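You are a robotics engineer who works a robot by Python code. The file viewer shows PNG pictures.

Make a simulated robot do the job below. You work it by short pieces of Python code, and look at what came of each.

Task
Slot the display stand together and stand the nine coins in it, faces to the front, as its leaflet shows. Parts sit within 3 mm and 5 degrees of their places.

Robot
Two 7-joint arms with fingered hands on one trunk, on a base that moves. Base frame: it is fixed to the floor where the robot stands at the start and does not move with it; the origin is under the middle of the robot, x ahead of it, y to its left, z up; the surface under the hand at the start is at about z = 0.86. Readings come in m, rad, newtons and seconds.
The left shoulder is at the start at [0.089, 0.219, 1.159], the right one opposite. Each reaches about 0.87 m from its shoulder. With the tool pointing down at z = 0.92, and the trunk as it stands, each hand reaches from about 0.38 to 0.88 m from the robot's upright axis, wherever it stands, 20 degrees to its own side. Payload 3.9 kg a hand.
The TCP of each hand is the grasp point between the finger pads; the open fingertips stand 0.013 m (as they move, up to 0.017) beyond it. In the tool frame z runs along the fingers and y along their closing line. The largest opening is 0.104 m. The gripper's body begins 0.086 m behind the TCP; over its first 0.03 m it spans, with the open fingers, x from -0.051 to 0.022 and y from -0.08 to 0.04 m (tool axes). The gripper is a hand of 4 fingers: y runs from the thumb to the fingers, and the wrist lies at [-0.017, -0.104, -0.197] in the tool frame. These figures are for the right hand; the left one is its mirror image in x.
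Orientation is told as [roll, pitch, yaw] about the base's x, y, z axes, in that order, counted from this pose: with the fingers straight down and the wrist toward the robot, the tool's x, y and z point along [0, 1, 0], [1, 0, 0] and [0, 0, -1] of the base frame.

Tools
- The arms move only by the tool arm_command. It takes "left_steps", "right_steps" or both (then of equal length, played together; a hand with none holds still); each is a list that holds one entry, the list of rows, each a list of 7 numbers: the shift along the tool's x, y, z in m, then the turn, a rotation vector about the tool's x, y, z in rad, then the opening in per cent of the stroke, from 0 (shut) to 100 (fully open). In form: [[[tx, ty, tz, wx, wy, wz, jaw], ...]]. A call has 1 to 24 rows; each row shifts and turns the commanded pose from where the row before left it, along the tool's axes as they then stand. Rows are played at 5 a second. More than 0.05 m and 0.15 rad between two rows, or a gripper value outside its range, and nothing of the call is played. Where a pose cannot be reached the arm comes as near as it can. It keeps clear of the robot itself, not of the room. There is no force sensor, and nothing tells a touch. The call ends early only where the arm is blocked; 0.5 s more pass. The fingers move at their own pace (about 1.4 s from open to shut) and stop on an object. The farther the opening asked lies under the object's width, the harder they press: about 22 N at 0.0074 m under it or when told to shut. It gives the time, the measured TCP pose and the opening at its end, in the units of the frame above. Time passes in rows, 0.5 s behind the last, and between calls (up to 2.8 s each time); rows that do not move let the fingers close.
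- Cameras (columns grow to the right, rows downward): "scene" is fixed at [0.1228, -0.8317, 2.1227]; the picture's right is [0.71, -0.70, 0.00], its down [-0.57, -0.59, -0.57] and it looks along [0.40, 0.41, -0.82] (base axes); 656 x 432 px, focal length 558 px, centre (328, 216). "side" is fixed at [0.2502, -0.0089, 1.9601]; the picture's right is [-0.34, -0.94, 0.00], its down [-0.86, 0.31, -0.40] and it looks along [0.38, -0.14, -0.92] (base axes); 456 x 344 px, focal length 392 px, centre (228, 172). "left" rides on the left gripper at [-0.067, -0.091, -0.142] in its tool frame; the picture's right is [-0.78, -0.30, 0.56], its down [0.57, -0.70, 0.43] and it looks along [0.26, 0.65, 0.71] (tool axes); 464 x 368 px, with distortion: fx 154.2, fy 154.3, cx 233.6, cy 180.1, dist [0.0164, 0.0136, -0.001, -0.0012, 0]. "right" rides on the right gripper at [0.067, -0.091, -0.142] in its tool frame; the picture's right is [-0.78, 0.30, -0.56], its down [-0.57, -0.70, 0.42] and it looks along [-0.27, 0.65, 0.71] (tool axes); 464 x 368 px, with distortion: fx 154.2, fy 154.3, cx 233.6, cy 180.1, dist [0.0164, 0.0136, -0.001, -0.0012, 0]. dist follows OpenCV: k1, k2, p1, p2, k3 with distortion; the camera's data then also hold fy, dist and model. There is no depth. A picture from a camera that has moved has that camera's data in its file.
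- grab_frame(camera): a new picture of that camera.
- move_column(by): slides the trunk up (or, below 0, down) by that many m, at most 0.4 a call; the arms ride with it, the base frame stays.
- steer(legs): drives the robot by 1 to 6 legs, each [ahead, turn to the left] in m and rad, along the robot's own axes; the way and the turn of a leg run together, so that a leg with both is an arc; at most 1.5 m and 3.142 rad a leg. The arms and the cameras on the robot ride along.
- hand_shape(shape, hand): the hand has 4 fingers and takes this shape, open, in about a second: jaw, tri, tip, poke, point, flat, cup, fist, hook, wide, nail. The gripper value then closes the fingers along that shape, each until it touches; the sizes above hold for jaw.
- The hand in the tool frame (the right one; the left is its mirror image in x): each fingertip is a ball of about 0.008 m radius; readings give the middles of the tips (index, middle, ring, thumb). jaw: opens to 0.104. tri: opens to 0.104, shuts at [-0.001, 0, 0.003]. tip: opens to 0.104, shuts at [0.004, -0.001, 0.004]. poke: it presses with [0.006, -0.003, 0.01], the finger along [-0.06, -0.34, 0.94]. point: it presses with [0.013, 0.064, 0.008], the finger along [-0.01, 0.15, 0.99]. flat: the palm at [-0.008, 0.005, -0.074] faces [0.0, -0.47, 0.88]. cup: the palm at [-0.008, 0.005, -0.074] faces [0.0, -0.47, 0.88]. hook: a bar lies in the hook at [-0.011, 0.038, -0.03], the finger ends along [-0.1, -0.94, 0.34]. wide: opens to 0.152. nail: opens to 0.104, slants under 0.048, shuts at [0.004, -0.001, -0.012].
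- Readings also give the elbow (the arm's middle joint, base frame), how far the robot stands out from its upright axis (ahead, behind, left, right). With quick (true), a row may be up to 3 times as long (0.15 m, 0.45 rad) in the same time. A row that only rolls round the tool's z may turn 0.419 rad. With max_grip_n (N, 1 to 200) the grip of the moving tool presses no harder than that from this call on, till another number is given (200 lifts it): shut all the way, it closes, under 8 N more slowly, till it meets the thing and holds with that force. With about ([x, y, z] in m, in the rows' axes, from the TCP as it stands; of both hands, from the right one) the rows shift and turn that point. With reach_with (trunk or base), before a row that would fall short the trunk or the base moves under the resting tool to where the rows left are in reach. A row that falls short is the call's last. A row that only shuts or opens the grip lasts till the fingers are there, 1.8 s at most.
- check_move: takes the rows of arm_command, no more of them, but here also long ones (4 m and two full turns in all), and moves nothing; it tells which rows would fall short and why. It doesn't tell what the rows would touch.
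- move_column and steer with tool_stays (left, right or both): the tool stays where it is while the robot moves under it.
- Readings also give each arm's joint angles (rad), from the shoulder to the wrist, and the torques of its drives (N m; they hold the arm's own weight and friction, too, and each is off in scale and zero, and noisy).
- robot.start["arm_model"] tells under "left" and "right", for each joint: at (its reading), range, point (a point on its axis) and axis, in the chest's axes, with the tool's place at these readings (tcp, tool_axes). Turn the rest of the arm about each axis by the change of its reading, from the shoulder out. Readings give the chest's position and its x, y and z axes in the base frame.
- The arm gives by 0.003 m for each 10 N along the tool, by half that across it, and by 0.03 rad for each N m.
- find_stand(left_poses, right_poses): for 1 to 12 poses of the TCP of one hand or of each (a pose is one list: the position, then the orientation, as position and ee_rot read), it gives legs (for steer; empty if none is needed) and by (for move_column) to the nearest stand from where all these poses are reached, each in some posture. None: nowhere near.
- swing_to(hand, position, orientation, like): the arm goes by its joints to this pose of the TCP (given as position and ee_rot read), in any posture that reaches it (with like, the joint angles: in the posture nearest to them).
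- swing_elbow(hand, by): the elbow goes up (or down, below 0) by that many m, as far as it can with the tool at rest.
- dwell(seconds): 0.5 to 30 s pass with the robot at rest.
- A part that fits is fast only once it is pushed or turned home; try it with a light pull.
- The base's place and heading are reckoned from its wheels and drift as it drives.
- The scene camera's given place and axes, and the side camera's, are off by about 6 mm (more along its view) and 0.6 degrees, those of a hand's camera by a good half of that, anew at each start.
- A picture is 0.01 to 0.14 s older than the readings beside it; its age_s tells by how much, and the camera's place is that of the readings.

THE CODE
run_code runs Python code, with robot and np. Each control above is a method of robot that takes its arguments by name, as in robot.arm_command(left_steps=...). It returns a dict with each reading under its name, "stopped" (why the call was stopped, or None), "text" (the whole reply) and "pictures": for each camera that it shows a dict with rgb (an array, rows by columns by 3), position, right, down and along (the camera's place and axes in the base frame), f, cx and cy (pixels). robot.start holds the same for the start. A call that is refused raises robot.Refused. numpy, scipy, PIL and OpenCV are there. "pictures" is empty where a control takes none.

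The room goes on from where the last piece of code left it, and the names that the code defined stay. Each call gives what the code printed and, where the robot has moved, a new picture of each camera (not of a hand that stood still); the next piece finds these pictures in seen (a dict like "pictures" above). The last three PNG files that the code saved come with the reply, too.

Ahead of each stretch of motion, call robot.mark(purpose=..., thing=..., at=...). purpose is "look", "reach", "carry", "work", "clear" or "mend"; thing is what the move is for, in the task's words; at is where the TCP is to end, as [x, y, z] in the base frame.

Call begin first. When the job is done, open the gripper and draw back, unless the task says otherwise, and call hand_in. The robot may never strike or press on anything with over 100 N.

Request:
begin()

```text
The code runs in /workdir/runs/start0.
time: 0.0
left_position: [0.6031, 0.0676, 1.1509]
left_ee_rot: [0.0, 0.001, 0.003]
left_width: 0.1039
left_shape: jaw
left_fingertips: [[-0.0123, 0.0581, 0.0033], [0.0112, 0.0595, 0.0045], [0.035, 0.06, -0.0007], [-0.0002, -0.0608, 0.001]]
left_joint angles: [1.182, 0.49, -0.469, 1.806, 0.675, -2.011, 0.901]
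left_joint torques: [13.85, 3.79, 4.49, 0.46, -1.36, 0.58, -0.19]
left_elbow: [0.3637, 0.283, 1.0905]
right_position: [0.5156, -0.3191, 1.1707]
right_ee_rot: [0.002, 0.001, -0.001]
right_width: 0.1035
right_shape: jaw
right_fingertips: [[0.0122, 0.0595, 0.0028], [-0.0112, 0.0601, 0.0042], [-0.0356, 0.0591, -0.0007], [0.0006, -0.0606, 0.0019]]
right_joint angles: [0.675, 1.717, -0.115, 2.142, 1.585, -1.433, 0.75]
right_joint torques: [8.77, 6.31, 9.6, -3.56, -1.66, 0.41, 0.02]
right_elbow: [0.1359, -0.4979, 1.2168]
trunk travel left (down, up): [-0.6, 0.34]
robot x, y, heading: [0.0014, -0.0063, 0.006]
stands out: [0.68, 0.235, 0.355, 0.571]
chest position: [-0.0007, -0.0003, 1.1471]
chest axes: [[1.0, 0.0, -0.0002], [0.0, 1.0, 0.0001], [0.0002, -0.0001, 1.0]]
at 0 s; pictures: scene, right, left, side
```

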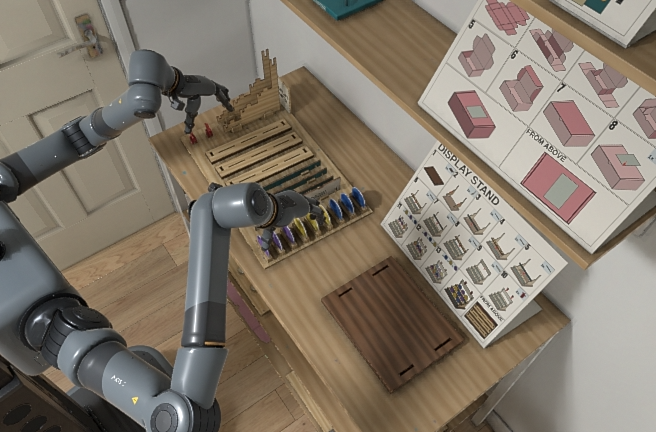

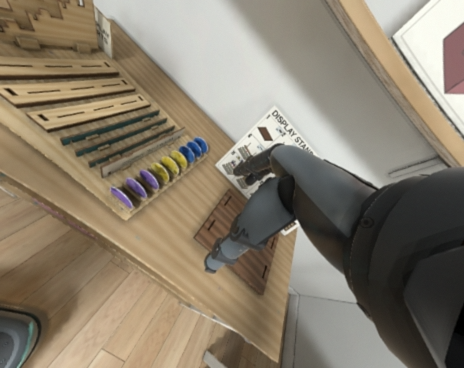

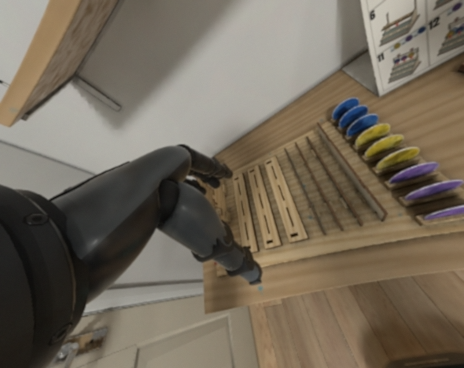

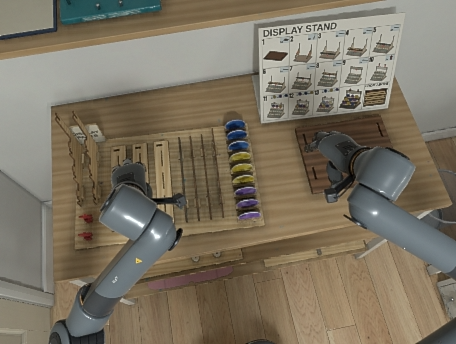

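```python
from PIL import Image
import cv2, os
print(robot.start.keys())
P=robot.start['pictures']
for k,v in P.items():
    print(k,{a:(b if a!='rgb' else b.shape) for a,b in v.items()})
def up(img,box,s,name):
    x0,y0,x1,y1=box
    c=img[y0:y1,x0:x1]
    c=cv2.resize(c,None,fx=s,fy=s,interpolation=cv2.INTER_LANCZOS4)
    Image.fromarray(c).save(name)
up(P['scene']['rgb'],(370,130,580,360),5,'a.png')
up(P['side']['rgb'],(245,5,415,130),7,'b.png')
up(P['scene']['rgb'],(160,40,400,280),5,'c.png')
print(os.getcwd())
print(robot.start['arm_model'])
```

```text
dict_keys(['stopped', 'text', 'time', 'left_position', 'left_ee_rot', 'left_width', 'left_shape', 'left_fingertips', 'left_joint angles', 'left_joint torques', 'left_elbow', 'right_position', 'right_ee_rot', 'right_width', 'right_shape', 'right_fingertips', 'right_joint angles', 'right_joint torques', 'right_elbow', 'trunk travel left (down, up)', 'robot x, y, heading', 'stands out', 'chest position', 'chest axes', 'pictures', 'arm_model'])
scene {'position': array([ 0.1228, -0.8317,  2.1227]), 'right': array([ 0.714 , -0.7002,  0.    ]), 'down': array([-0.5743, -0.5857, -0.5719]), 'along': array([ 0.4004,  0.4084, -0.8203]), 'f': 558.1, 'cx': 328.0, 'cy': 216.0, 'age_s': 0.059, 'rgb': (432, 656, 3)}
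right {'position': array([ 0.4242, -0.2509,  1.3128]), 'right': array([ 0.2961, -0.7753,  0.5579]), 'down': array([-0.7007, -0.5732, -0.4247]), 'along': array([ 0.649 , -0.2653, -0.713 ]), 'f': 154.2, 'cx': 233.6, 'cy': 180.1, 'fy': 154.3, 'dist': array([ 0.0164,  0.0136, -0.001 , -0.0012,  0.    ]), 'model': 'radial', 'age_s': 0.051, 'rgb': (368, 464, 3)}
left {'position': array([5.1200e-01, 1.2000e-03, 1.2928e+00]), 'right': array([-0.2969, -0.7761, -0.5564]), 'down': array([-0.7015,  0.5726, -0.4244]), 'along': array([ 0.6479,  0.2642, -0.7144]), 'f': 154.2, 'cx': 233.6, 'cy': 180.1, 'fy': 154.3, 'dist': array([ 0.0164,  0.0136, -0.001 , -0.0012,  0.    ]), 'model': 'radial', 'age_s': 0.024, 'rgb': (368, 464, 3)}
side {'position': array([ 0.2502, -0.0089,  1.9601]), 'right': array([-0.3378, -0.9412,  0.    ]), 'down': array([-0.8617,  0.3093, -0.4024]), 'along': array([ 0.3787, -0.1359, -0.9155]), 'f': 392.2, 'cx': 228.0, 'cy': 172.0, 'age_s': 0.081, 'rgb': (344, 456, 3)}
/workdir/runs/start0
{'left': {'at': [1.18176, 0.49096, -0.47037, 1.80607, 0.67597, -2.0101, 0.90042], 'range': [[-1.15192, 2.96706], [-0.40143, 2.56563], [-2.56563, 2.56563], [0.03491, 2.51327], [-2.86234, 2.86234], [-2.00713, 2.00713], [-3.00197, 3.00197]], 'point': [[0.0698, 0.1537, 0.0001], [0.0888, 0.2194, 0.0122], [0.1676, 0.2447, -0.0137], [0.364, 0.284, -0.0557], [0.4144, 0.2105, 0.0139], [0.4979, 0.0845, 0.2], [0.531, 0.0846, 0.1561]], 'axis': [[0.0001, -0.9554, -0.2954], [0.3791, -0.2734, 0.8841], [-0.9085, -0.2913, 0.2995], [-0.0153, -0.6933, -0.7205], [-0.1942, 0.7089, -0.6781], [-0.6256, -0.622, -0.471], [-0.6013, -0.0004, 0.7991]], 'slides': [False, False, False, False, False, False, False], 'tcp': [0.6022, 0.0678, 0.0034], 'tool_axes': [[-0.0009, 1.0, -0.0002], [1.0, 0.0009, -0.0007],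 [-0.0007, -0.0002, -1.0]]}, 'right': {'at': [0.67492, 1.71758, -0.11572, 2.14117, 1.58458, -1.43292, 0.75032], 'range': [[-1.15192, 2.96706], [-0.40143, 2.56563], [-2.56563, 2.56563], [0.03491, 2.51327], [-2.86234, 2.86234], [-2.00713, 2.00713], [-3.00197, 3.00197]], 'point': [[0.0698, -0.1534, 0.0001], [0.0826, -0.2216, 0.0044], [0.0909, -0.3066, 0.0199], [0.1354, -0.4996, 0.071], [0.2235, -0.4477, 0.1192], [0.4103, -0.3363, 0.2202], [0.4434, -0.3362, 0.1762]], 'axis': [[-0.0001, -0.9553, 0.2956], [-0.7806, -0.1847, -0.5971], [0.0953, -0.9793, 0.1783], [-0.5234, 0.1031, 0.8458], [0.6612, 0.6752, 0.3269], [0.5446, -0.7317, 0.4099], [0.6019, 0.0007, -0.7985]], 'slides': [False, False, False, False, False, False, False], 'tcp': [0.5148, -0.3193, 0.0236], 'tool_axes': [[-0.0001, 1.0, 0.0007], [1.0, 0.0001, 0.0002], [0.0002, 0.0007, -1.0]]}}
at 0 s; pictures: a.png, b.png, c.png
```

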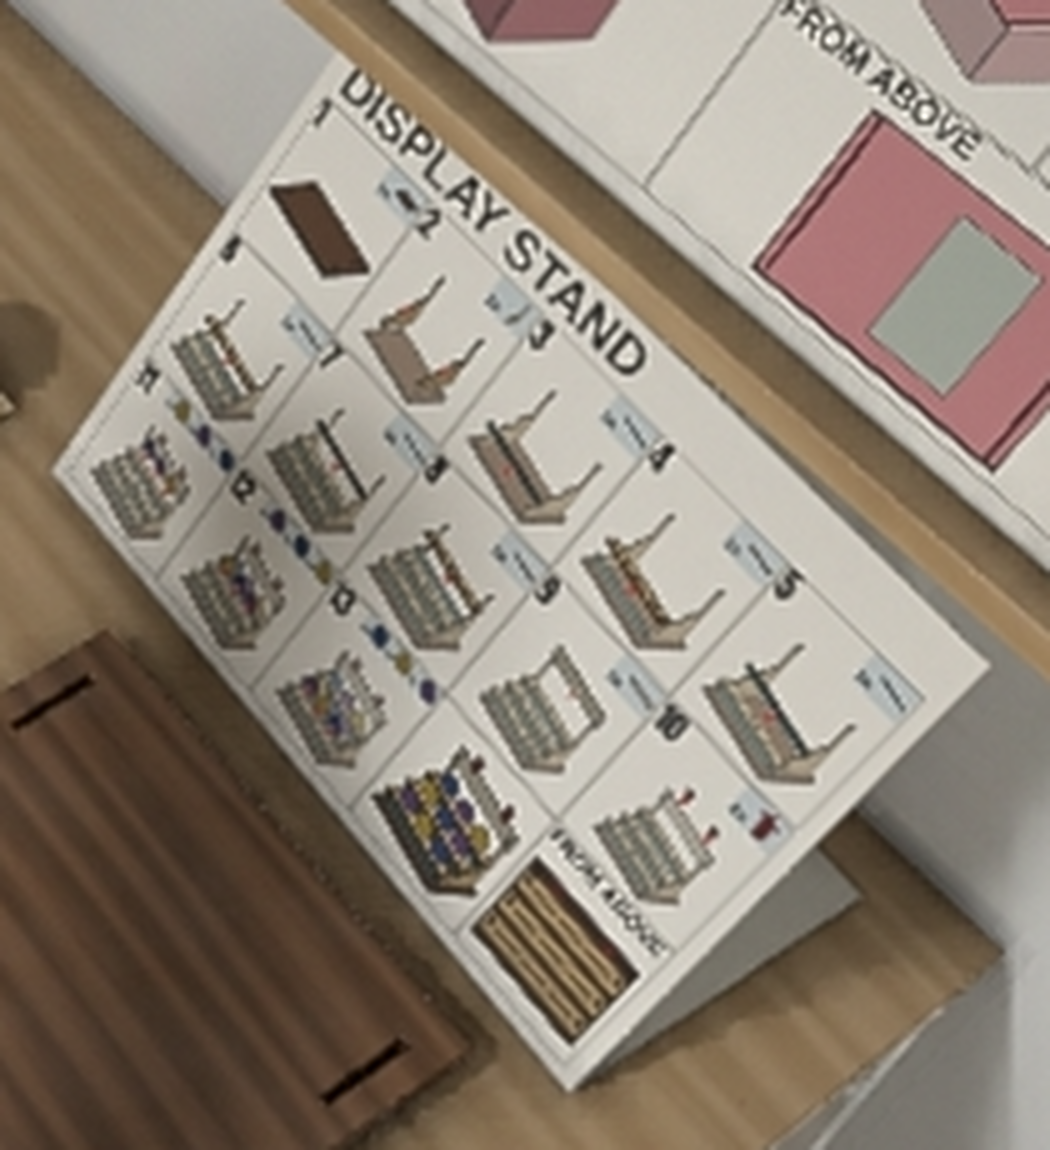

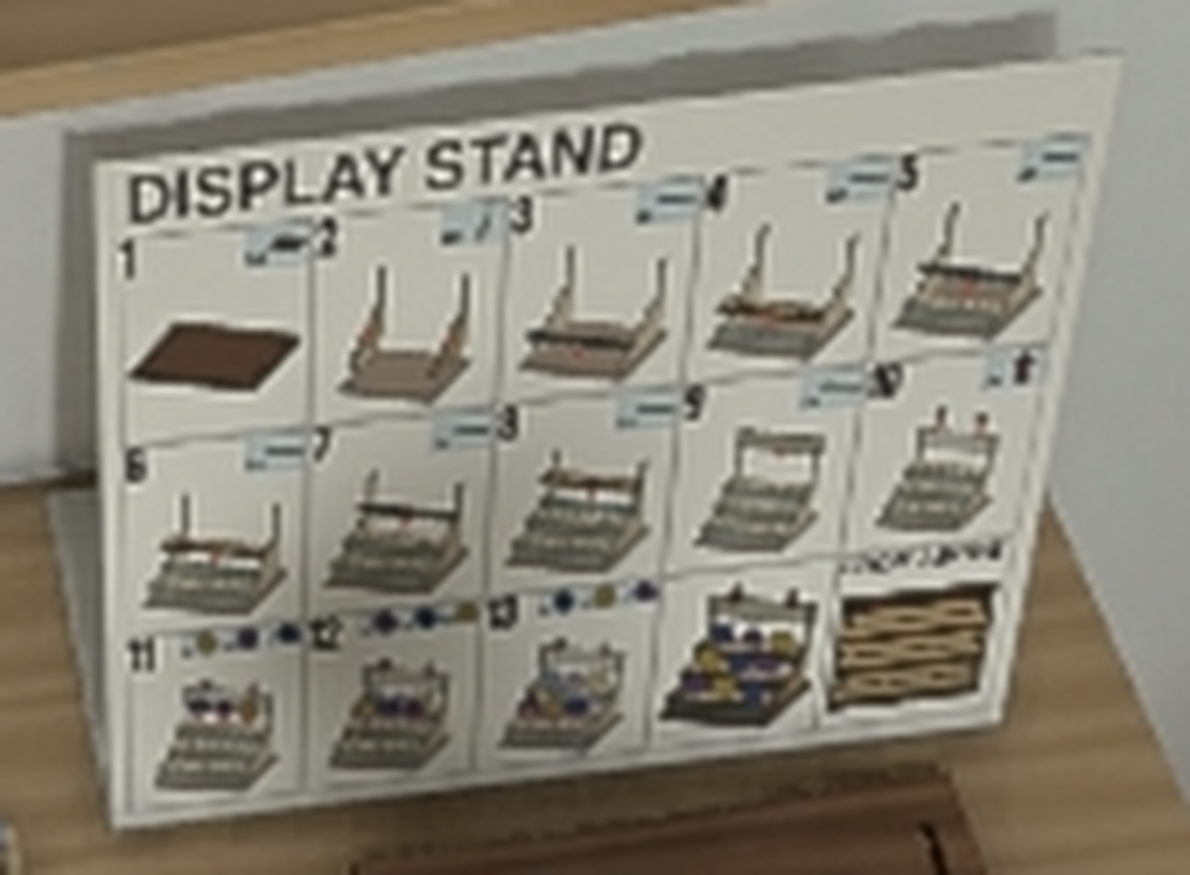

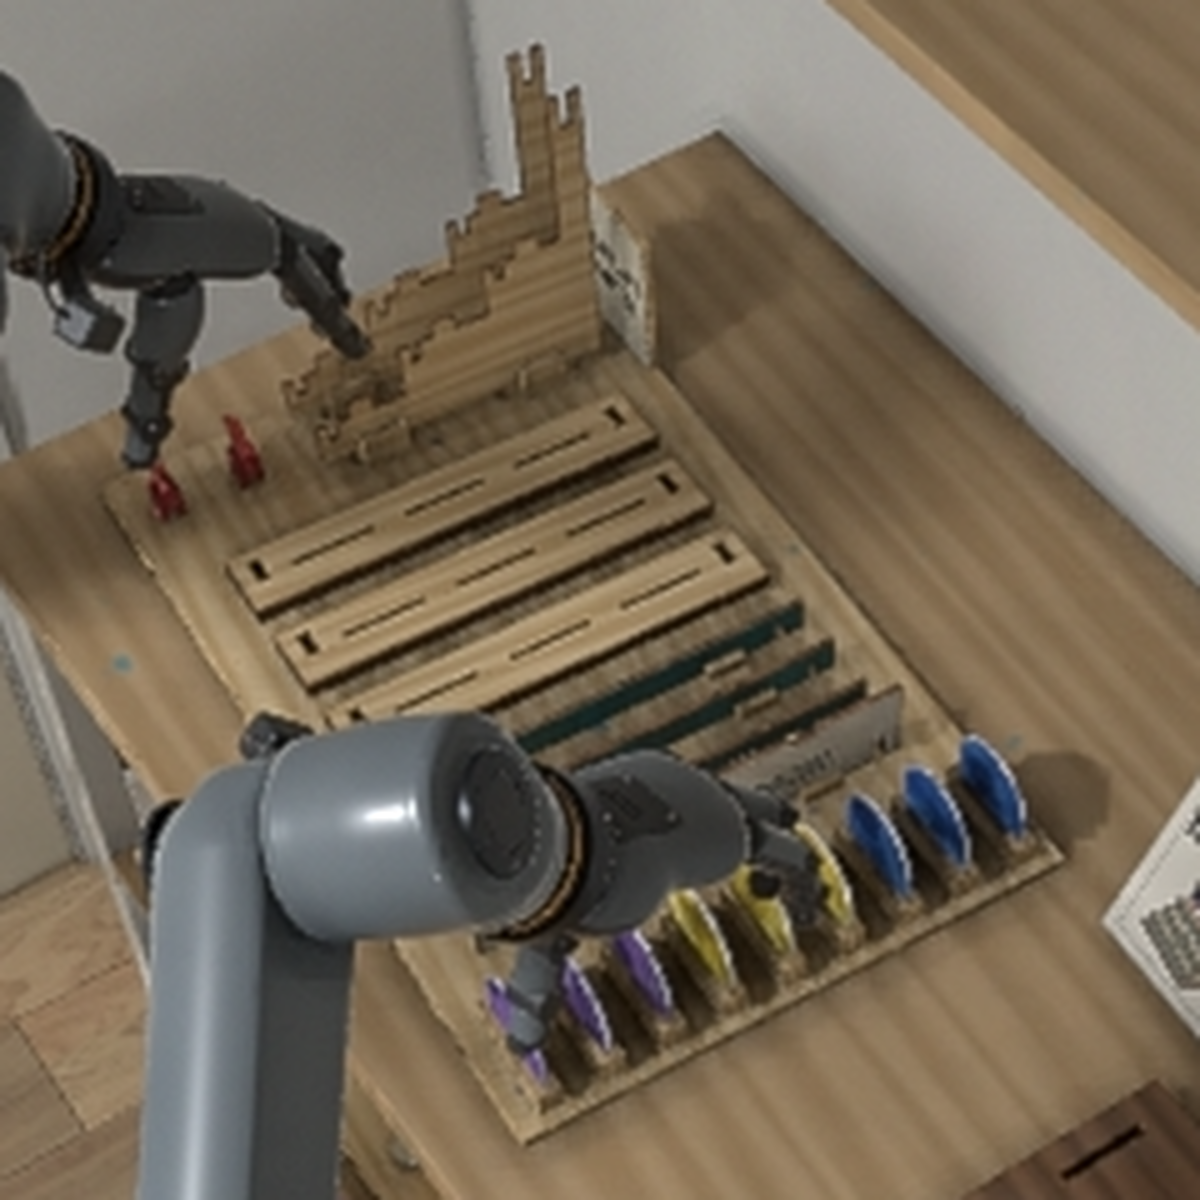

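```python
import time
t=time.time()
def grab(cam,n=1):
    fr=[]
    for i in range(n):
        r=robot.grab_frame(camera=cam)
        p=r['pictures'][cam]
        fr.append(p['rgb'].astype(np.float32))
    q=dict(p); q['rgb']=np.clip(np.mean(fr,0),0,255).round().astype(np.uint8); q['f32']=np.mean(fr,0); q['frames']=fr
    q['r']={k:v for k,v in r.items() if k!='pictures'}
    return q
S0=grab('scene',4)
print(time.time()-t)
print([np.abs(f-S0['frames'][0]).mean() for f in S0['frames']])
print(S0['r'])
```

```text
1.7776741981506348
[np.float32(0.0), np.float32(0.82098764), np.float32(0.8198914), np.float32(0.8209218)]
{'stopped': None, 'text': 'taken', 'taken': ''}
at 0 s; pictures: none, as the robot has not moved
```

```python
S0=grab('scene',12); D0=grab('side',12); L0=grab('left',8); R0=grab('right',8)
def save(img,name): Image.fromarray(np.clip(img,0,255).astype(np.uint8)).save(name)
def up(img,box,s,name=None,grid=None):
    x0,y0,x1,y1=box
    c=img[y0:y1,x0:x1].astype(np.float32)
    c=np.clip(cv2.resize(c,None,fx=s,fy=s,interpolation=cv2.INTER_CUBIC),0,255).astype(np.uint8).copy()
    if grid:
        for x in range((x0//grid+1)*grid,x1,grid):
            X=int((x-x0+0.5)*s); cv2.line(c,(X,0),(X,8),(255,255,0),1); cv2.putText(c,str(x),(X-12,20),0,0.4,(255,255,0),1)
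        for y in range((y0//grid+1)*grid,y1,grid):
            Y=int((y-y0+0.5)*s); cv2.line(c,(0,Y),(8,Y),(255,255,0),1); cv2.putText(c,str(y),(10,Y+4),0,0.4,(255,255,0),1)
    if name: save(c,name)
    return c
# rectify leaflet
src=np.float32([[370+52/5,130+470/5],[370+568/5,130+1090/5],[370+990/5,130+663/5],[370+352/5,130+50/5]])-0.4
dst=np.float32([[0,1000],[1400,1000],[1400,0],[0,0]])
H=cv2.getPerspectiveTransform(src,dst)
w=cv2.warpPerspective(S0['f32'],H,(1400,1000),flags=cv2.INTER_LANCZOS4)
save(w*1.2,'a.png')
src=np.float32([[245+115/7,5+828/7],[245+1000/7,5+720/7],[245+1122/7,5+58/7],[245+95/7,5+163/7]])-0.43
H=cv2.getPerspectiveTransform(src,dst)
w=cv2.warpPerspective(D0['f32'],H,(1400,1000),flags=cv2.INTER_LANCZOS4)
save(w*1.2,'b.png')
up(D0['f32']*1.2,(40,95,280,265),6,'c.png',10);
```

```text
at 0 s; pictures: a.png, b.png, c.png
```

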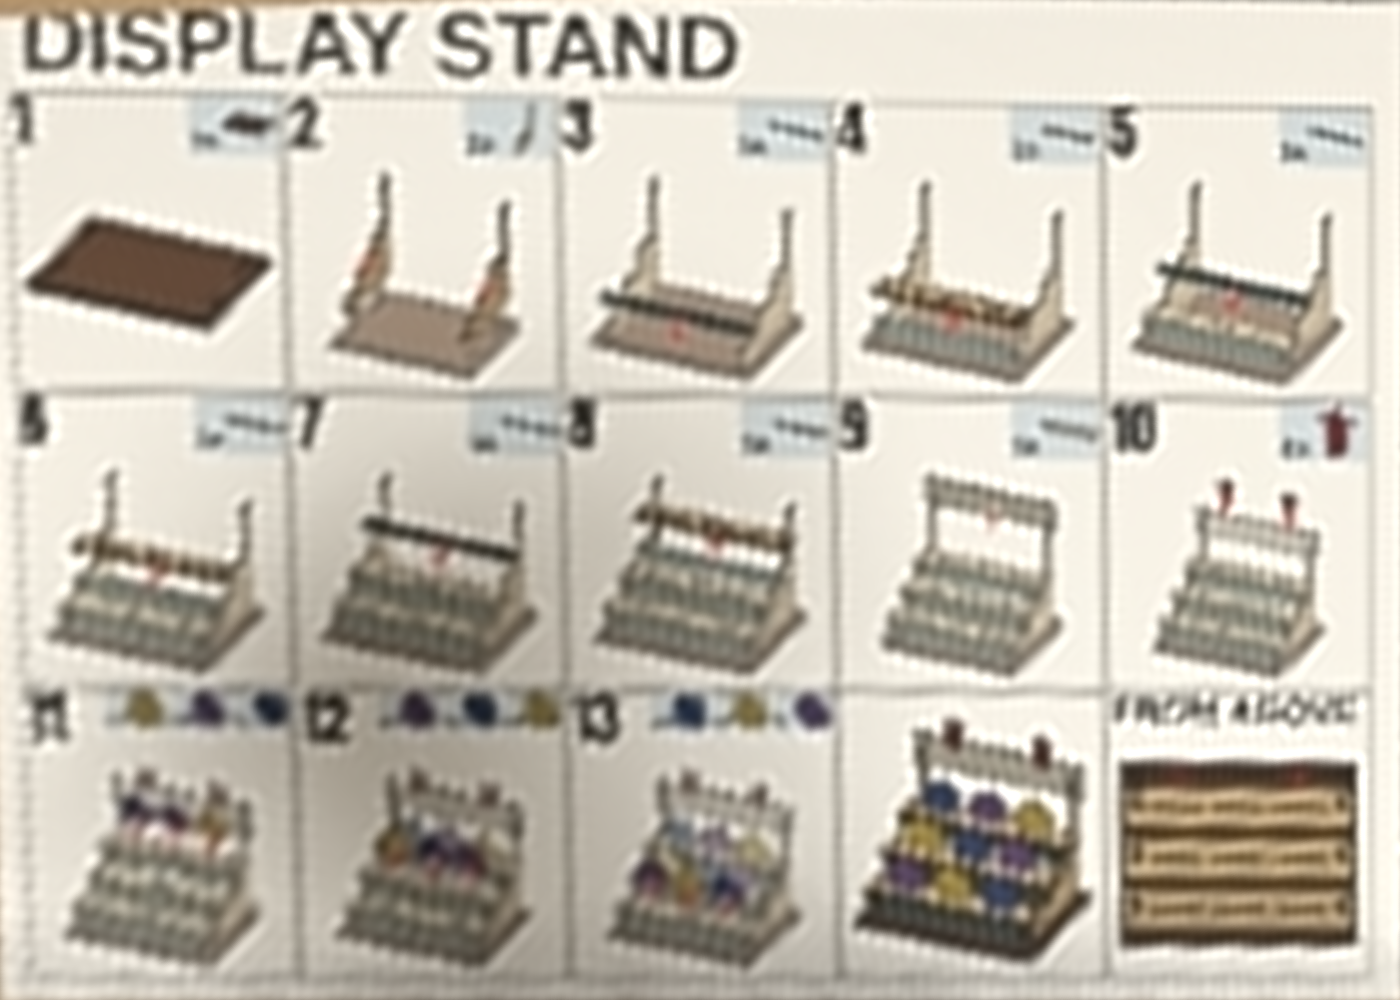

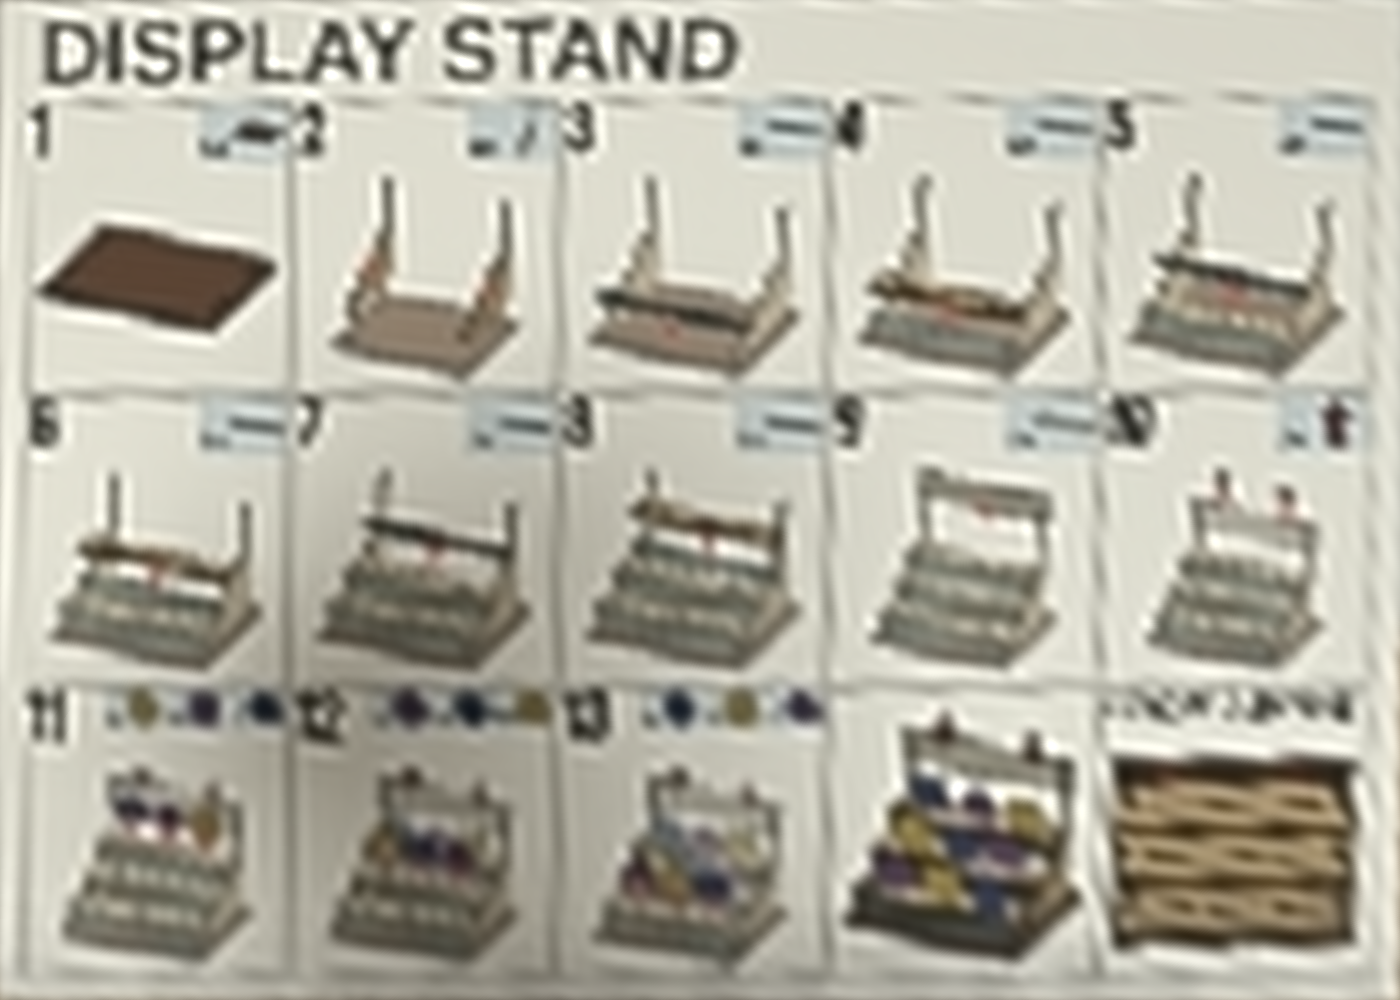

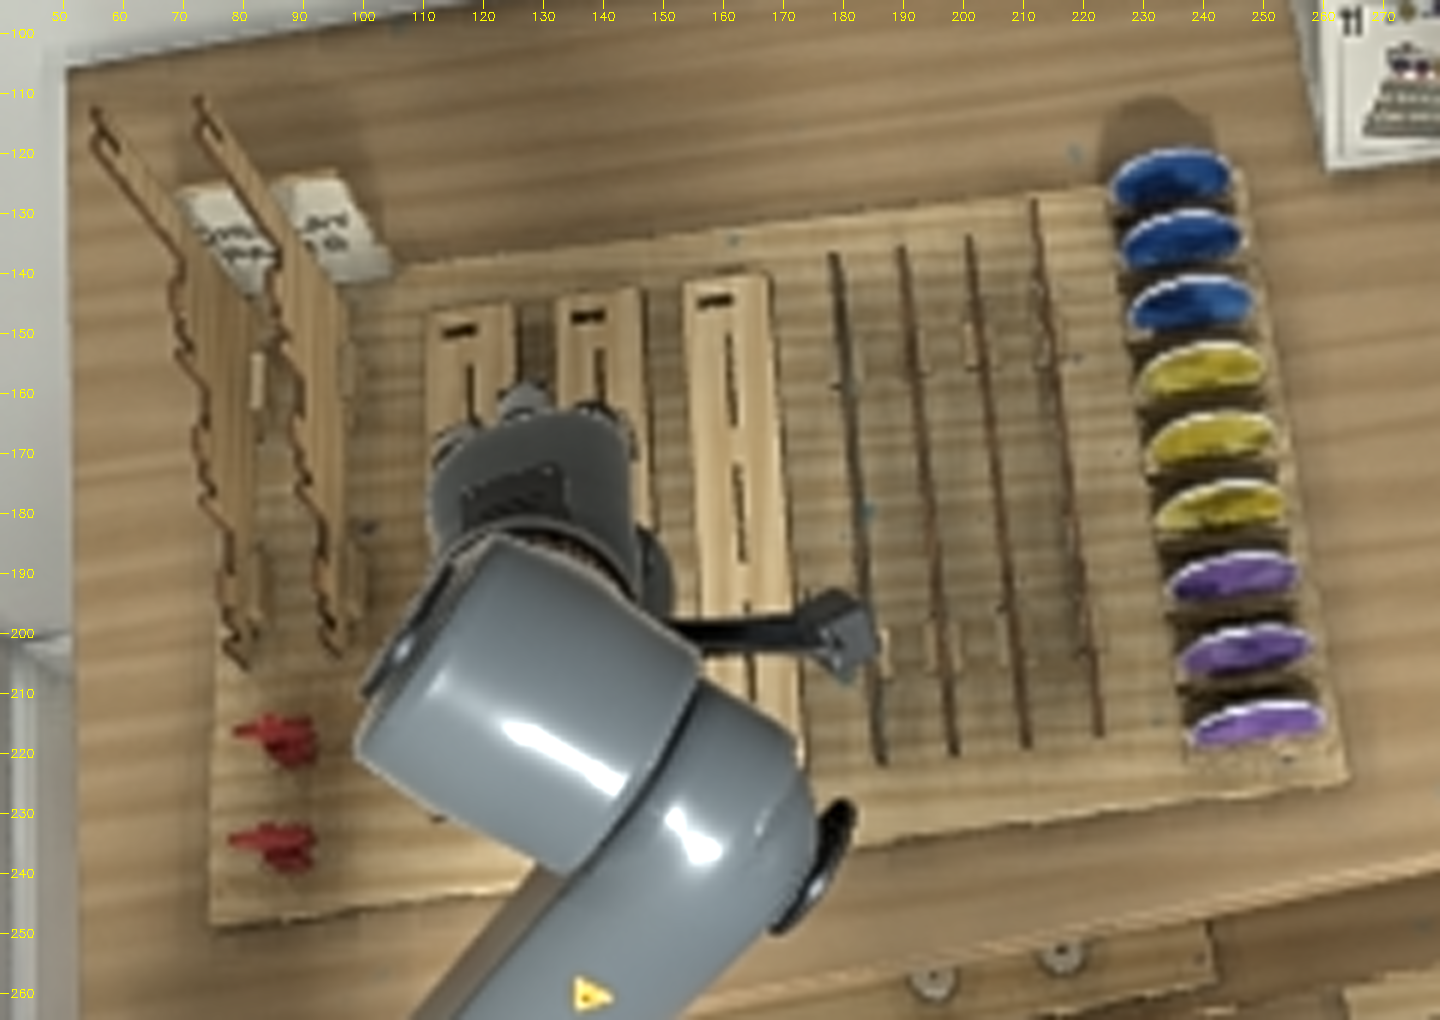

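```python
up(R0['f32']*1.2,(0,0,240,240),5,'a.png',10);
up(L0['f32']*1.3,(200,70,464,290),5,'b.png',10);
up(S0['f32']*1.3,(310,245,480,400),7,'c.png',10);
```

```text
at 0 s; pictures: a.png, b.png, c.png
```

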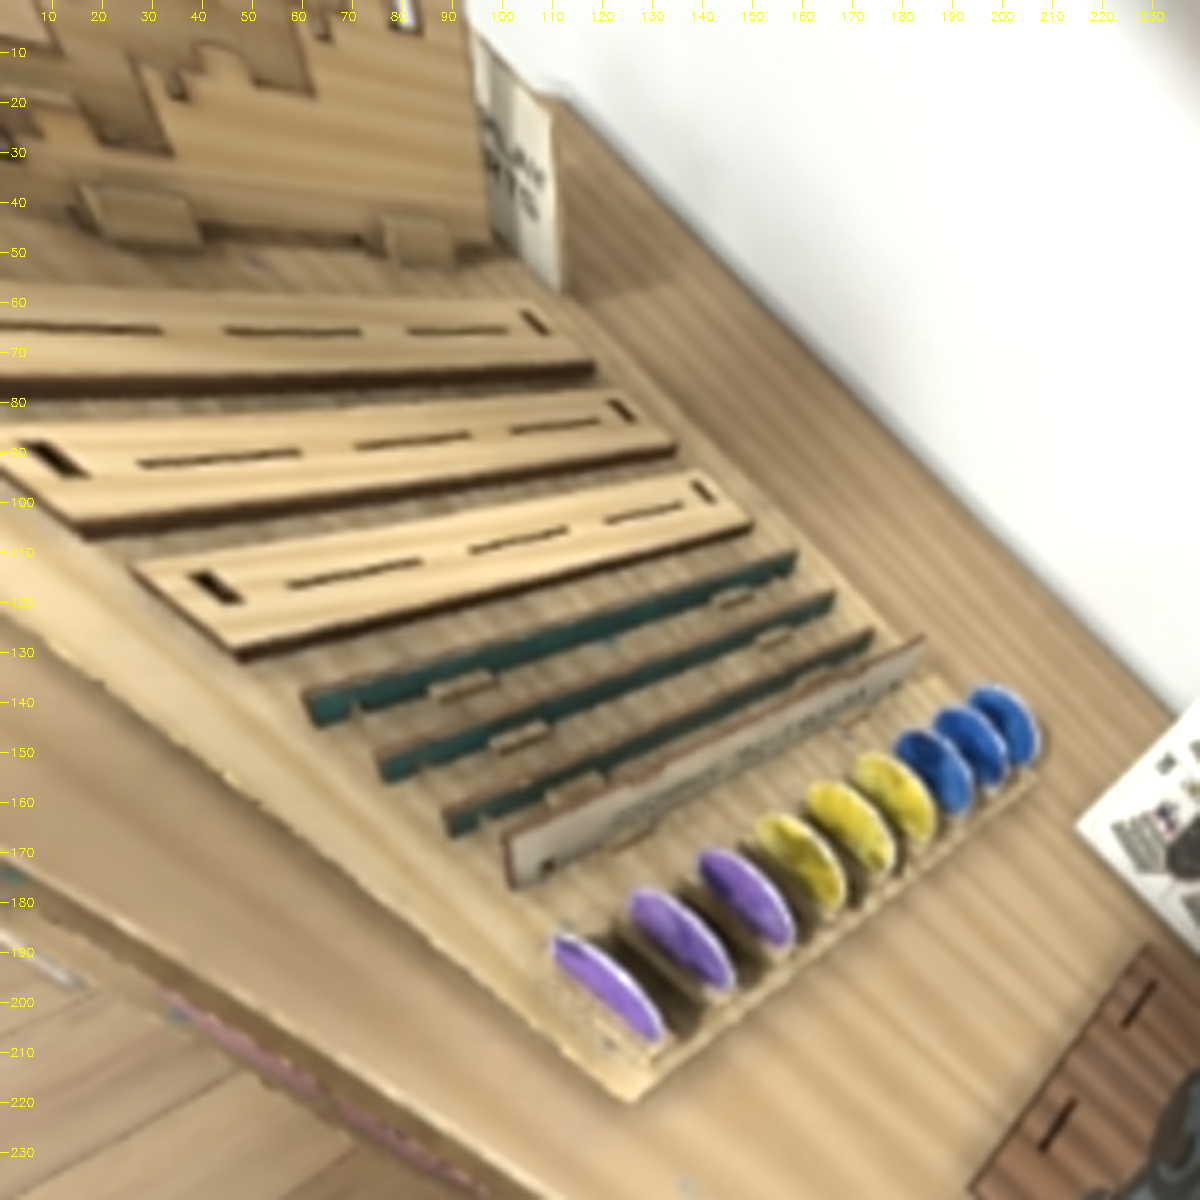

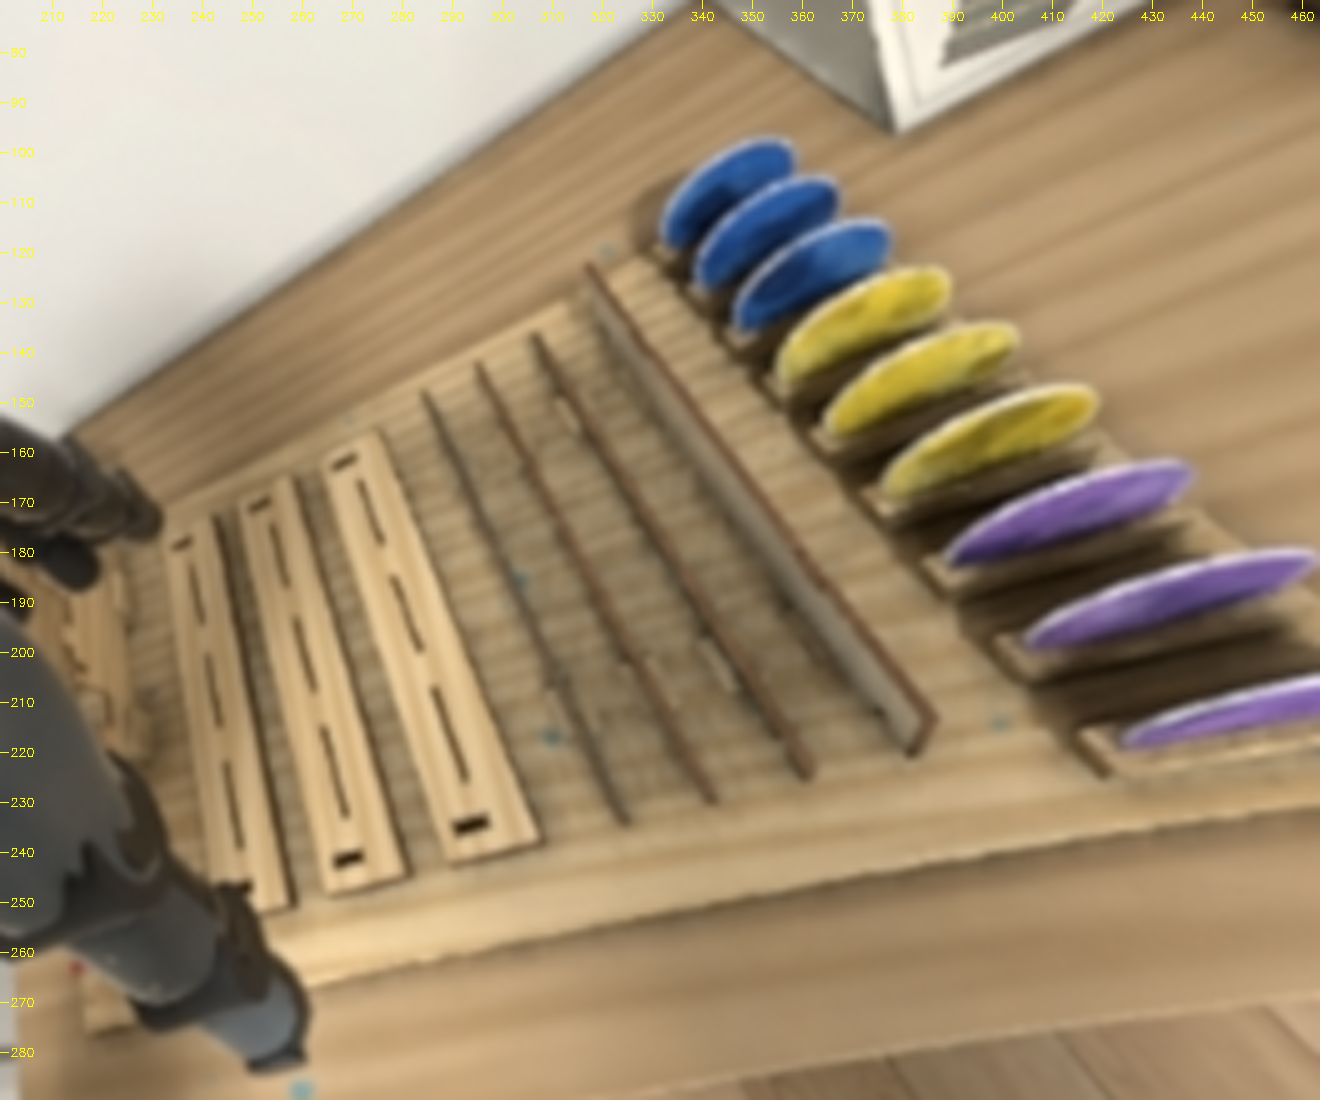

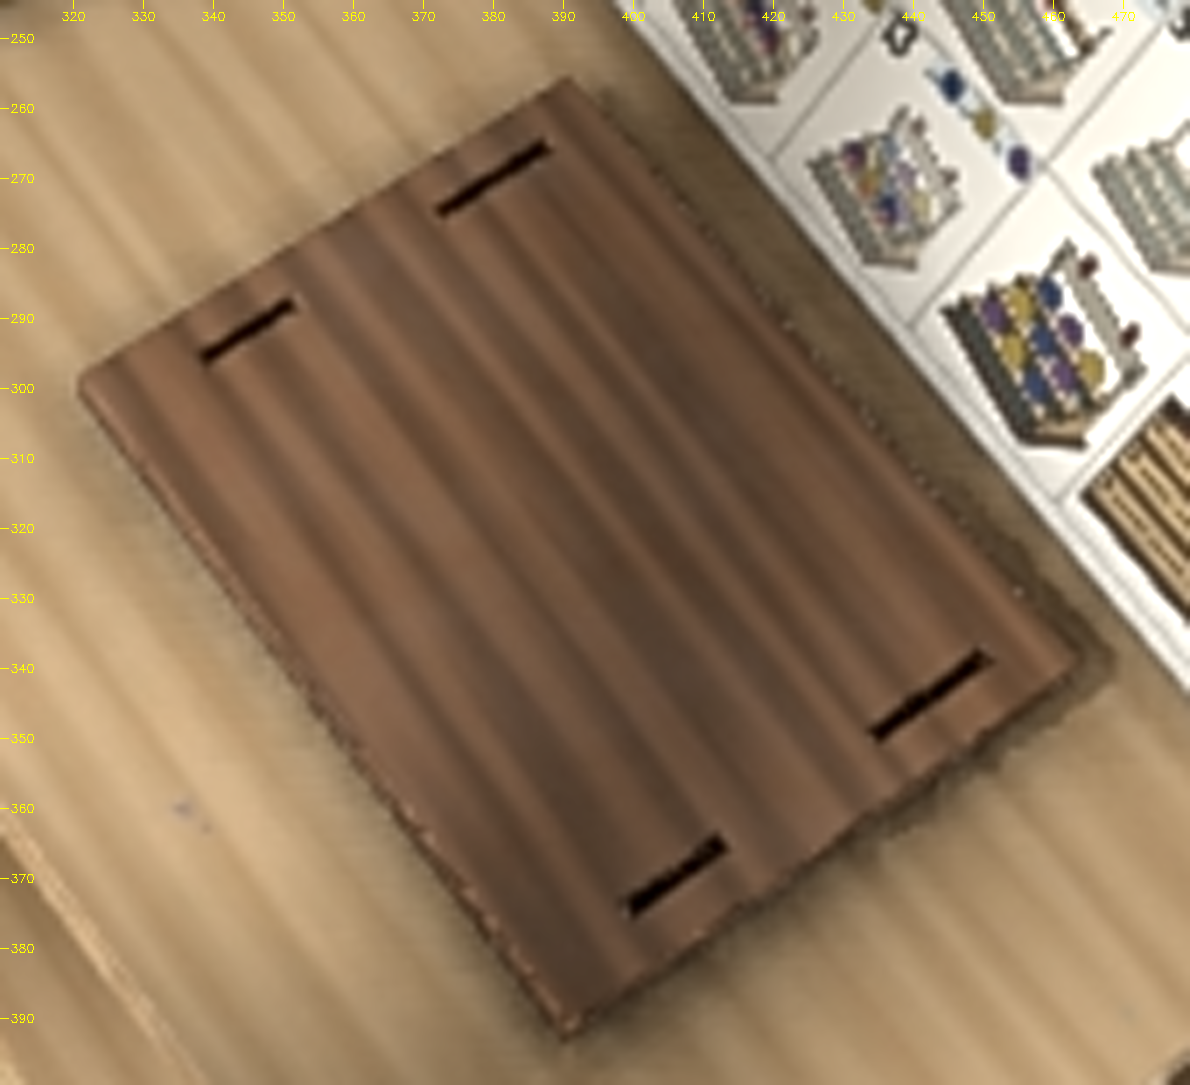

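```python
from scipy.spatial.transform import Rotation as Rot
from scipy.optimize import least_squares
np.set_printoptions(precision=4,suppress=True,linewidth=160)
class Cam:
    def __init__(s,p,name=None):
        s.name=name
        s.t=np.array(p['position'],float)
        R=np.array([p['right'],p['down'],p['along']],float).T
        U,_,V=np.linalg.svd(R); s.R=U@V
        s.f=p['f']; s.fy=p.get('fy',p['f']); s.cx=p['cx']; s.cy=p['cy']; s.d=np.array(p.get('dist',[0]*5),float)
        s.img=p.get('f32',p['rgb']).astype(np.float32)
        s.off=0.0
    def copy(s):
        import copy; return copy.copy(s)
    def proj(s,X):
        X=np.asarray(X,float); c=(X-s.t)@s.R
        x=c[...,0]/c[...,2]; y=c[...,1]/c[...,2]
        k1,k2,p1,p2,k3=s.d; r2=x*x+y*y; g=1+k1*r2+k2*r2*r2+k3*r2**3
        xd=x*g+2*p1*x*y+p2*(r2+2*x*x); yd=y*g+p1*(r2+2*y*y)+2*p2*x*y
        return np.stack([s.f*xd+s.cx+s.off,s.fy*yd+s.cy+s.off],-1)
    def ray(s,uv):
        uv=np.asarray(uv,float); xd=(uv[...,0]-s.cx-s.off)/s.f; yd=(uv[...,1]-s.cy-s.off)/s.fy
        x,y=xd.copy(),yd.copy(); k1,k2,p1,p2,k3=s.d
        for i in range(30):
            r2=x*x+y*y; g=1+k1*r2+k2*r2*r2+k3*r2**3
            x=0.5*x+0.5*(xd-2*p1*x*y-p2*(r2+2*x*x))/g; y=0.5*y+0.5*(yd-p1*(r2+2*y*y)-2*p2*x*y)/g
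        d=np.stack([x,y,np.ones_like(x)],-1)@s.R.T
        return d/np.linalg.norm(d,axis=-1,keepdims=True)
    def plane(s,uv,p0,n=(0,0,1)):
        if np.isscalar(p0): p0=[0,0,p0]
        d=s.ray(uv); n=np.array(n,float)
        k=((np.array(p0)-s.t)@n)/(d@n)
        return s.t+d*k[...,None]
def tri(obs):
    A=np.zeros((3,3)); b=np.zeros(3)
    for c,uv in obs:
        d=c.ray(uv); M=np.eye(3)-np.outer(d,d); A+=M; b+=M@c.t
    X=np.linalg.solve(A,b)
    X=least_squares(lambda X:np.concatenate([c.proj(X)-uv for c,uv in obs]),X).x
    return X,np.array([c.proj(X)-uv for c,uv in obs])
cS,cD,cL,cR=Cam(S0,'scene'),Cam(D0,'side'),Cam(L0,'left'),Cam(R0,'right')
def px(box,s,X,Y): return np.array([box[0]+(X+0.5)/s-0.5,box[1]+(Y+0.5)/s-0.5])
bS=(160,40);bD=(40,95);bR=(0,0);bL=(200,70)
pts={
'h1far':[(cS,px(bS,5,615,413)),(cD,px(bD,6,459,331)),(cR,px(bR,5,535,322)),(cL,px(bL,5,181,543))],
'h2far':[(cS,px(bS,5,668,485)),(cD,px(bD,6,588,316)),(cR,px(bR,5,623,411)),(cL,px(bL,5,259,505))],
'h3far':[(cS,px(bS,5,724,552)),(cD,px(bD,6,715,300)),(cR,px(bR,5,703,492)),(cL,px(bL,5,344,462))],
'h2near':[(cS,px(bS,5,307,642)),(cR,px(bR,5,54,458)),(cL,px(bL,5,348,858))],
'h3near':[(cR,px(bR,5,216,587)),(cL,px(bL,5,471,825))],
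'signfar':[(cS,px(bS,5,901,689)),(cD,px(bD,6,1033,200)),(cR,px(bR,5,921,638)),(cL,px(bL,5,588,263))],
'traycorner':[(cS,px(bS,5,527,1143)),(cD,px(bD,6,1349,777)),(cR,px(bR,5,628,1103))],
'leafl':[(cS,px(bS,5,1103,920)),(cD,px(bD,6,1325,170)),(cR,px(bR,5,1076,827)),(cL,px(bL,5,897,133))],
'tablecorner':[(cS,px(bS,5,720,130)),(cD,px(bD,6,67,68))],
'sidetop':[(cS,px(bS,5,574,88)),(cD,px(bD,6,198,98))],
}
for k,o in pts.items():
    X,r=tri(o); print(k,X,r.ravel().round(1))
for p in [(80,380),(568,77),(1082,660),(565,1035)]:
    print(cS.plane(px((310,245),7,*p),0.87))
```

```text
h1far [0.8786 0.1308 0.8881] [ 1.5 -1.5 -0.4  0.4 -2.   0.5  2.1 -1.2]
h2far [0.8645 0.0677 0.8864] [ 1.5 -2.3 -0.6  0.8 -1.9  0.9  2.3 -1.1]
h3far [0.8514 0.0052 0.886 ] [ 1.3 -2.2 -0.9  1.  -1.5  1.   2.1 -1. ]
h2near [0.6434 0.1299 0.8681] [ 3.8 -1.5 -2.5  2.3 -0.  -1.9]
h3near [0.6293 0.0623 0.8726] [-1.6  1.6 -0.5 -2.8]
signfar [ 0.8322 -0.1599  0.9218] [ 1.3 -2.7 -1.7  1.1 -0.3  1.5  1.9  0.1]
traycorner [ 0.5142 -0.2096  0.8688] [ 2.5 -2.6 -1.7  0.  -0.5  3.6]
leafl [ 0.8305 -0.3211  0.8619] [ 1.9 -1.9 -2.2  1.2 -0.8  1.5  1.4 -0. ]
tablecorner [1.1181 0.2973 0.8654] [ 0.9 -1.2  0.4  1.4]
sidetop [0.9103 0.185  1.084 ] [ 0.9 -1.2  0.4  1.3]
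[ 0.5465 -0.3748  0.87  ]
[ 0.763  -0.4124  0.87  ]
[ 0.7161 -0.6879  0.87  ]
[ 0.4964 -0.6502  0.87  ]
at 0 s; pictures: none, as the robot has not moved
```

```python
up(S0['f32']*1.2,(0,0,656,432),2.2,'a.png',20);
up(D0['f32']*1.2,(0,0,456,344),3,'b.png',20);
up(np.hstack([L0['f32'],R0['f32']])*1.2,(0,0,928,368),1.7,'c.png',40);
```

```text
at 0 s; pictures: a.png, b.png, c.png
```

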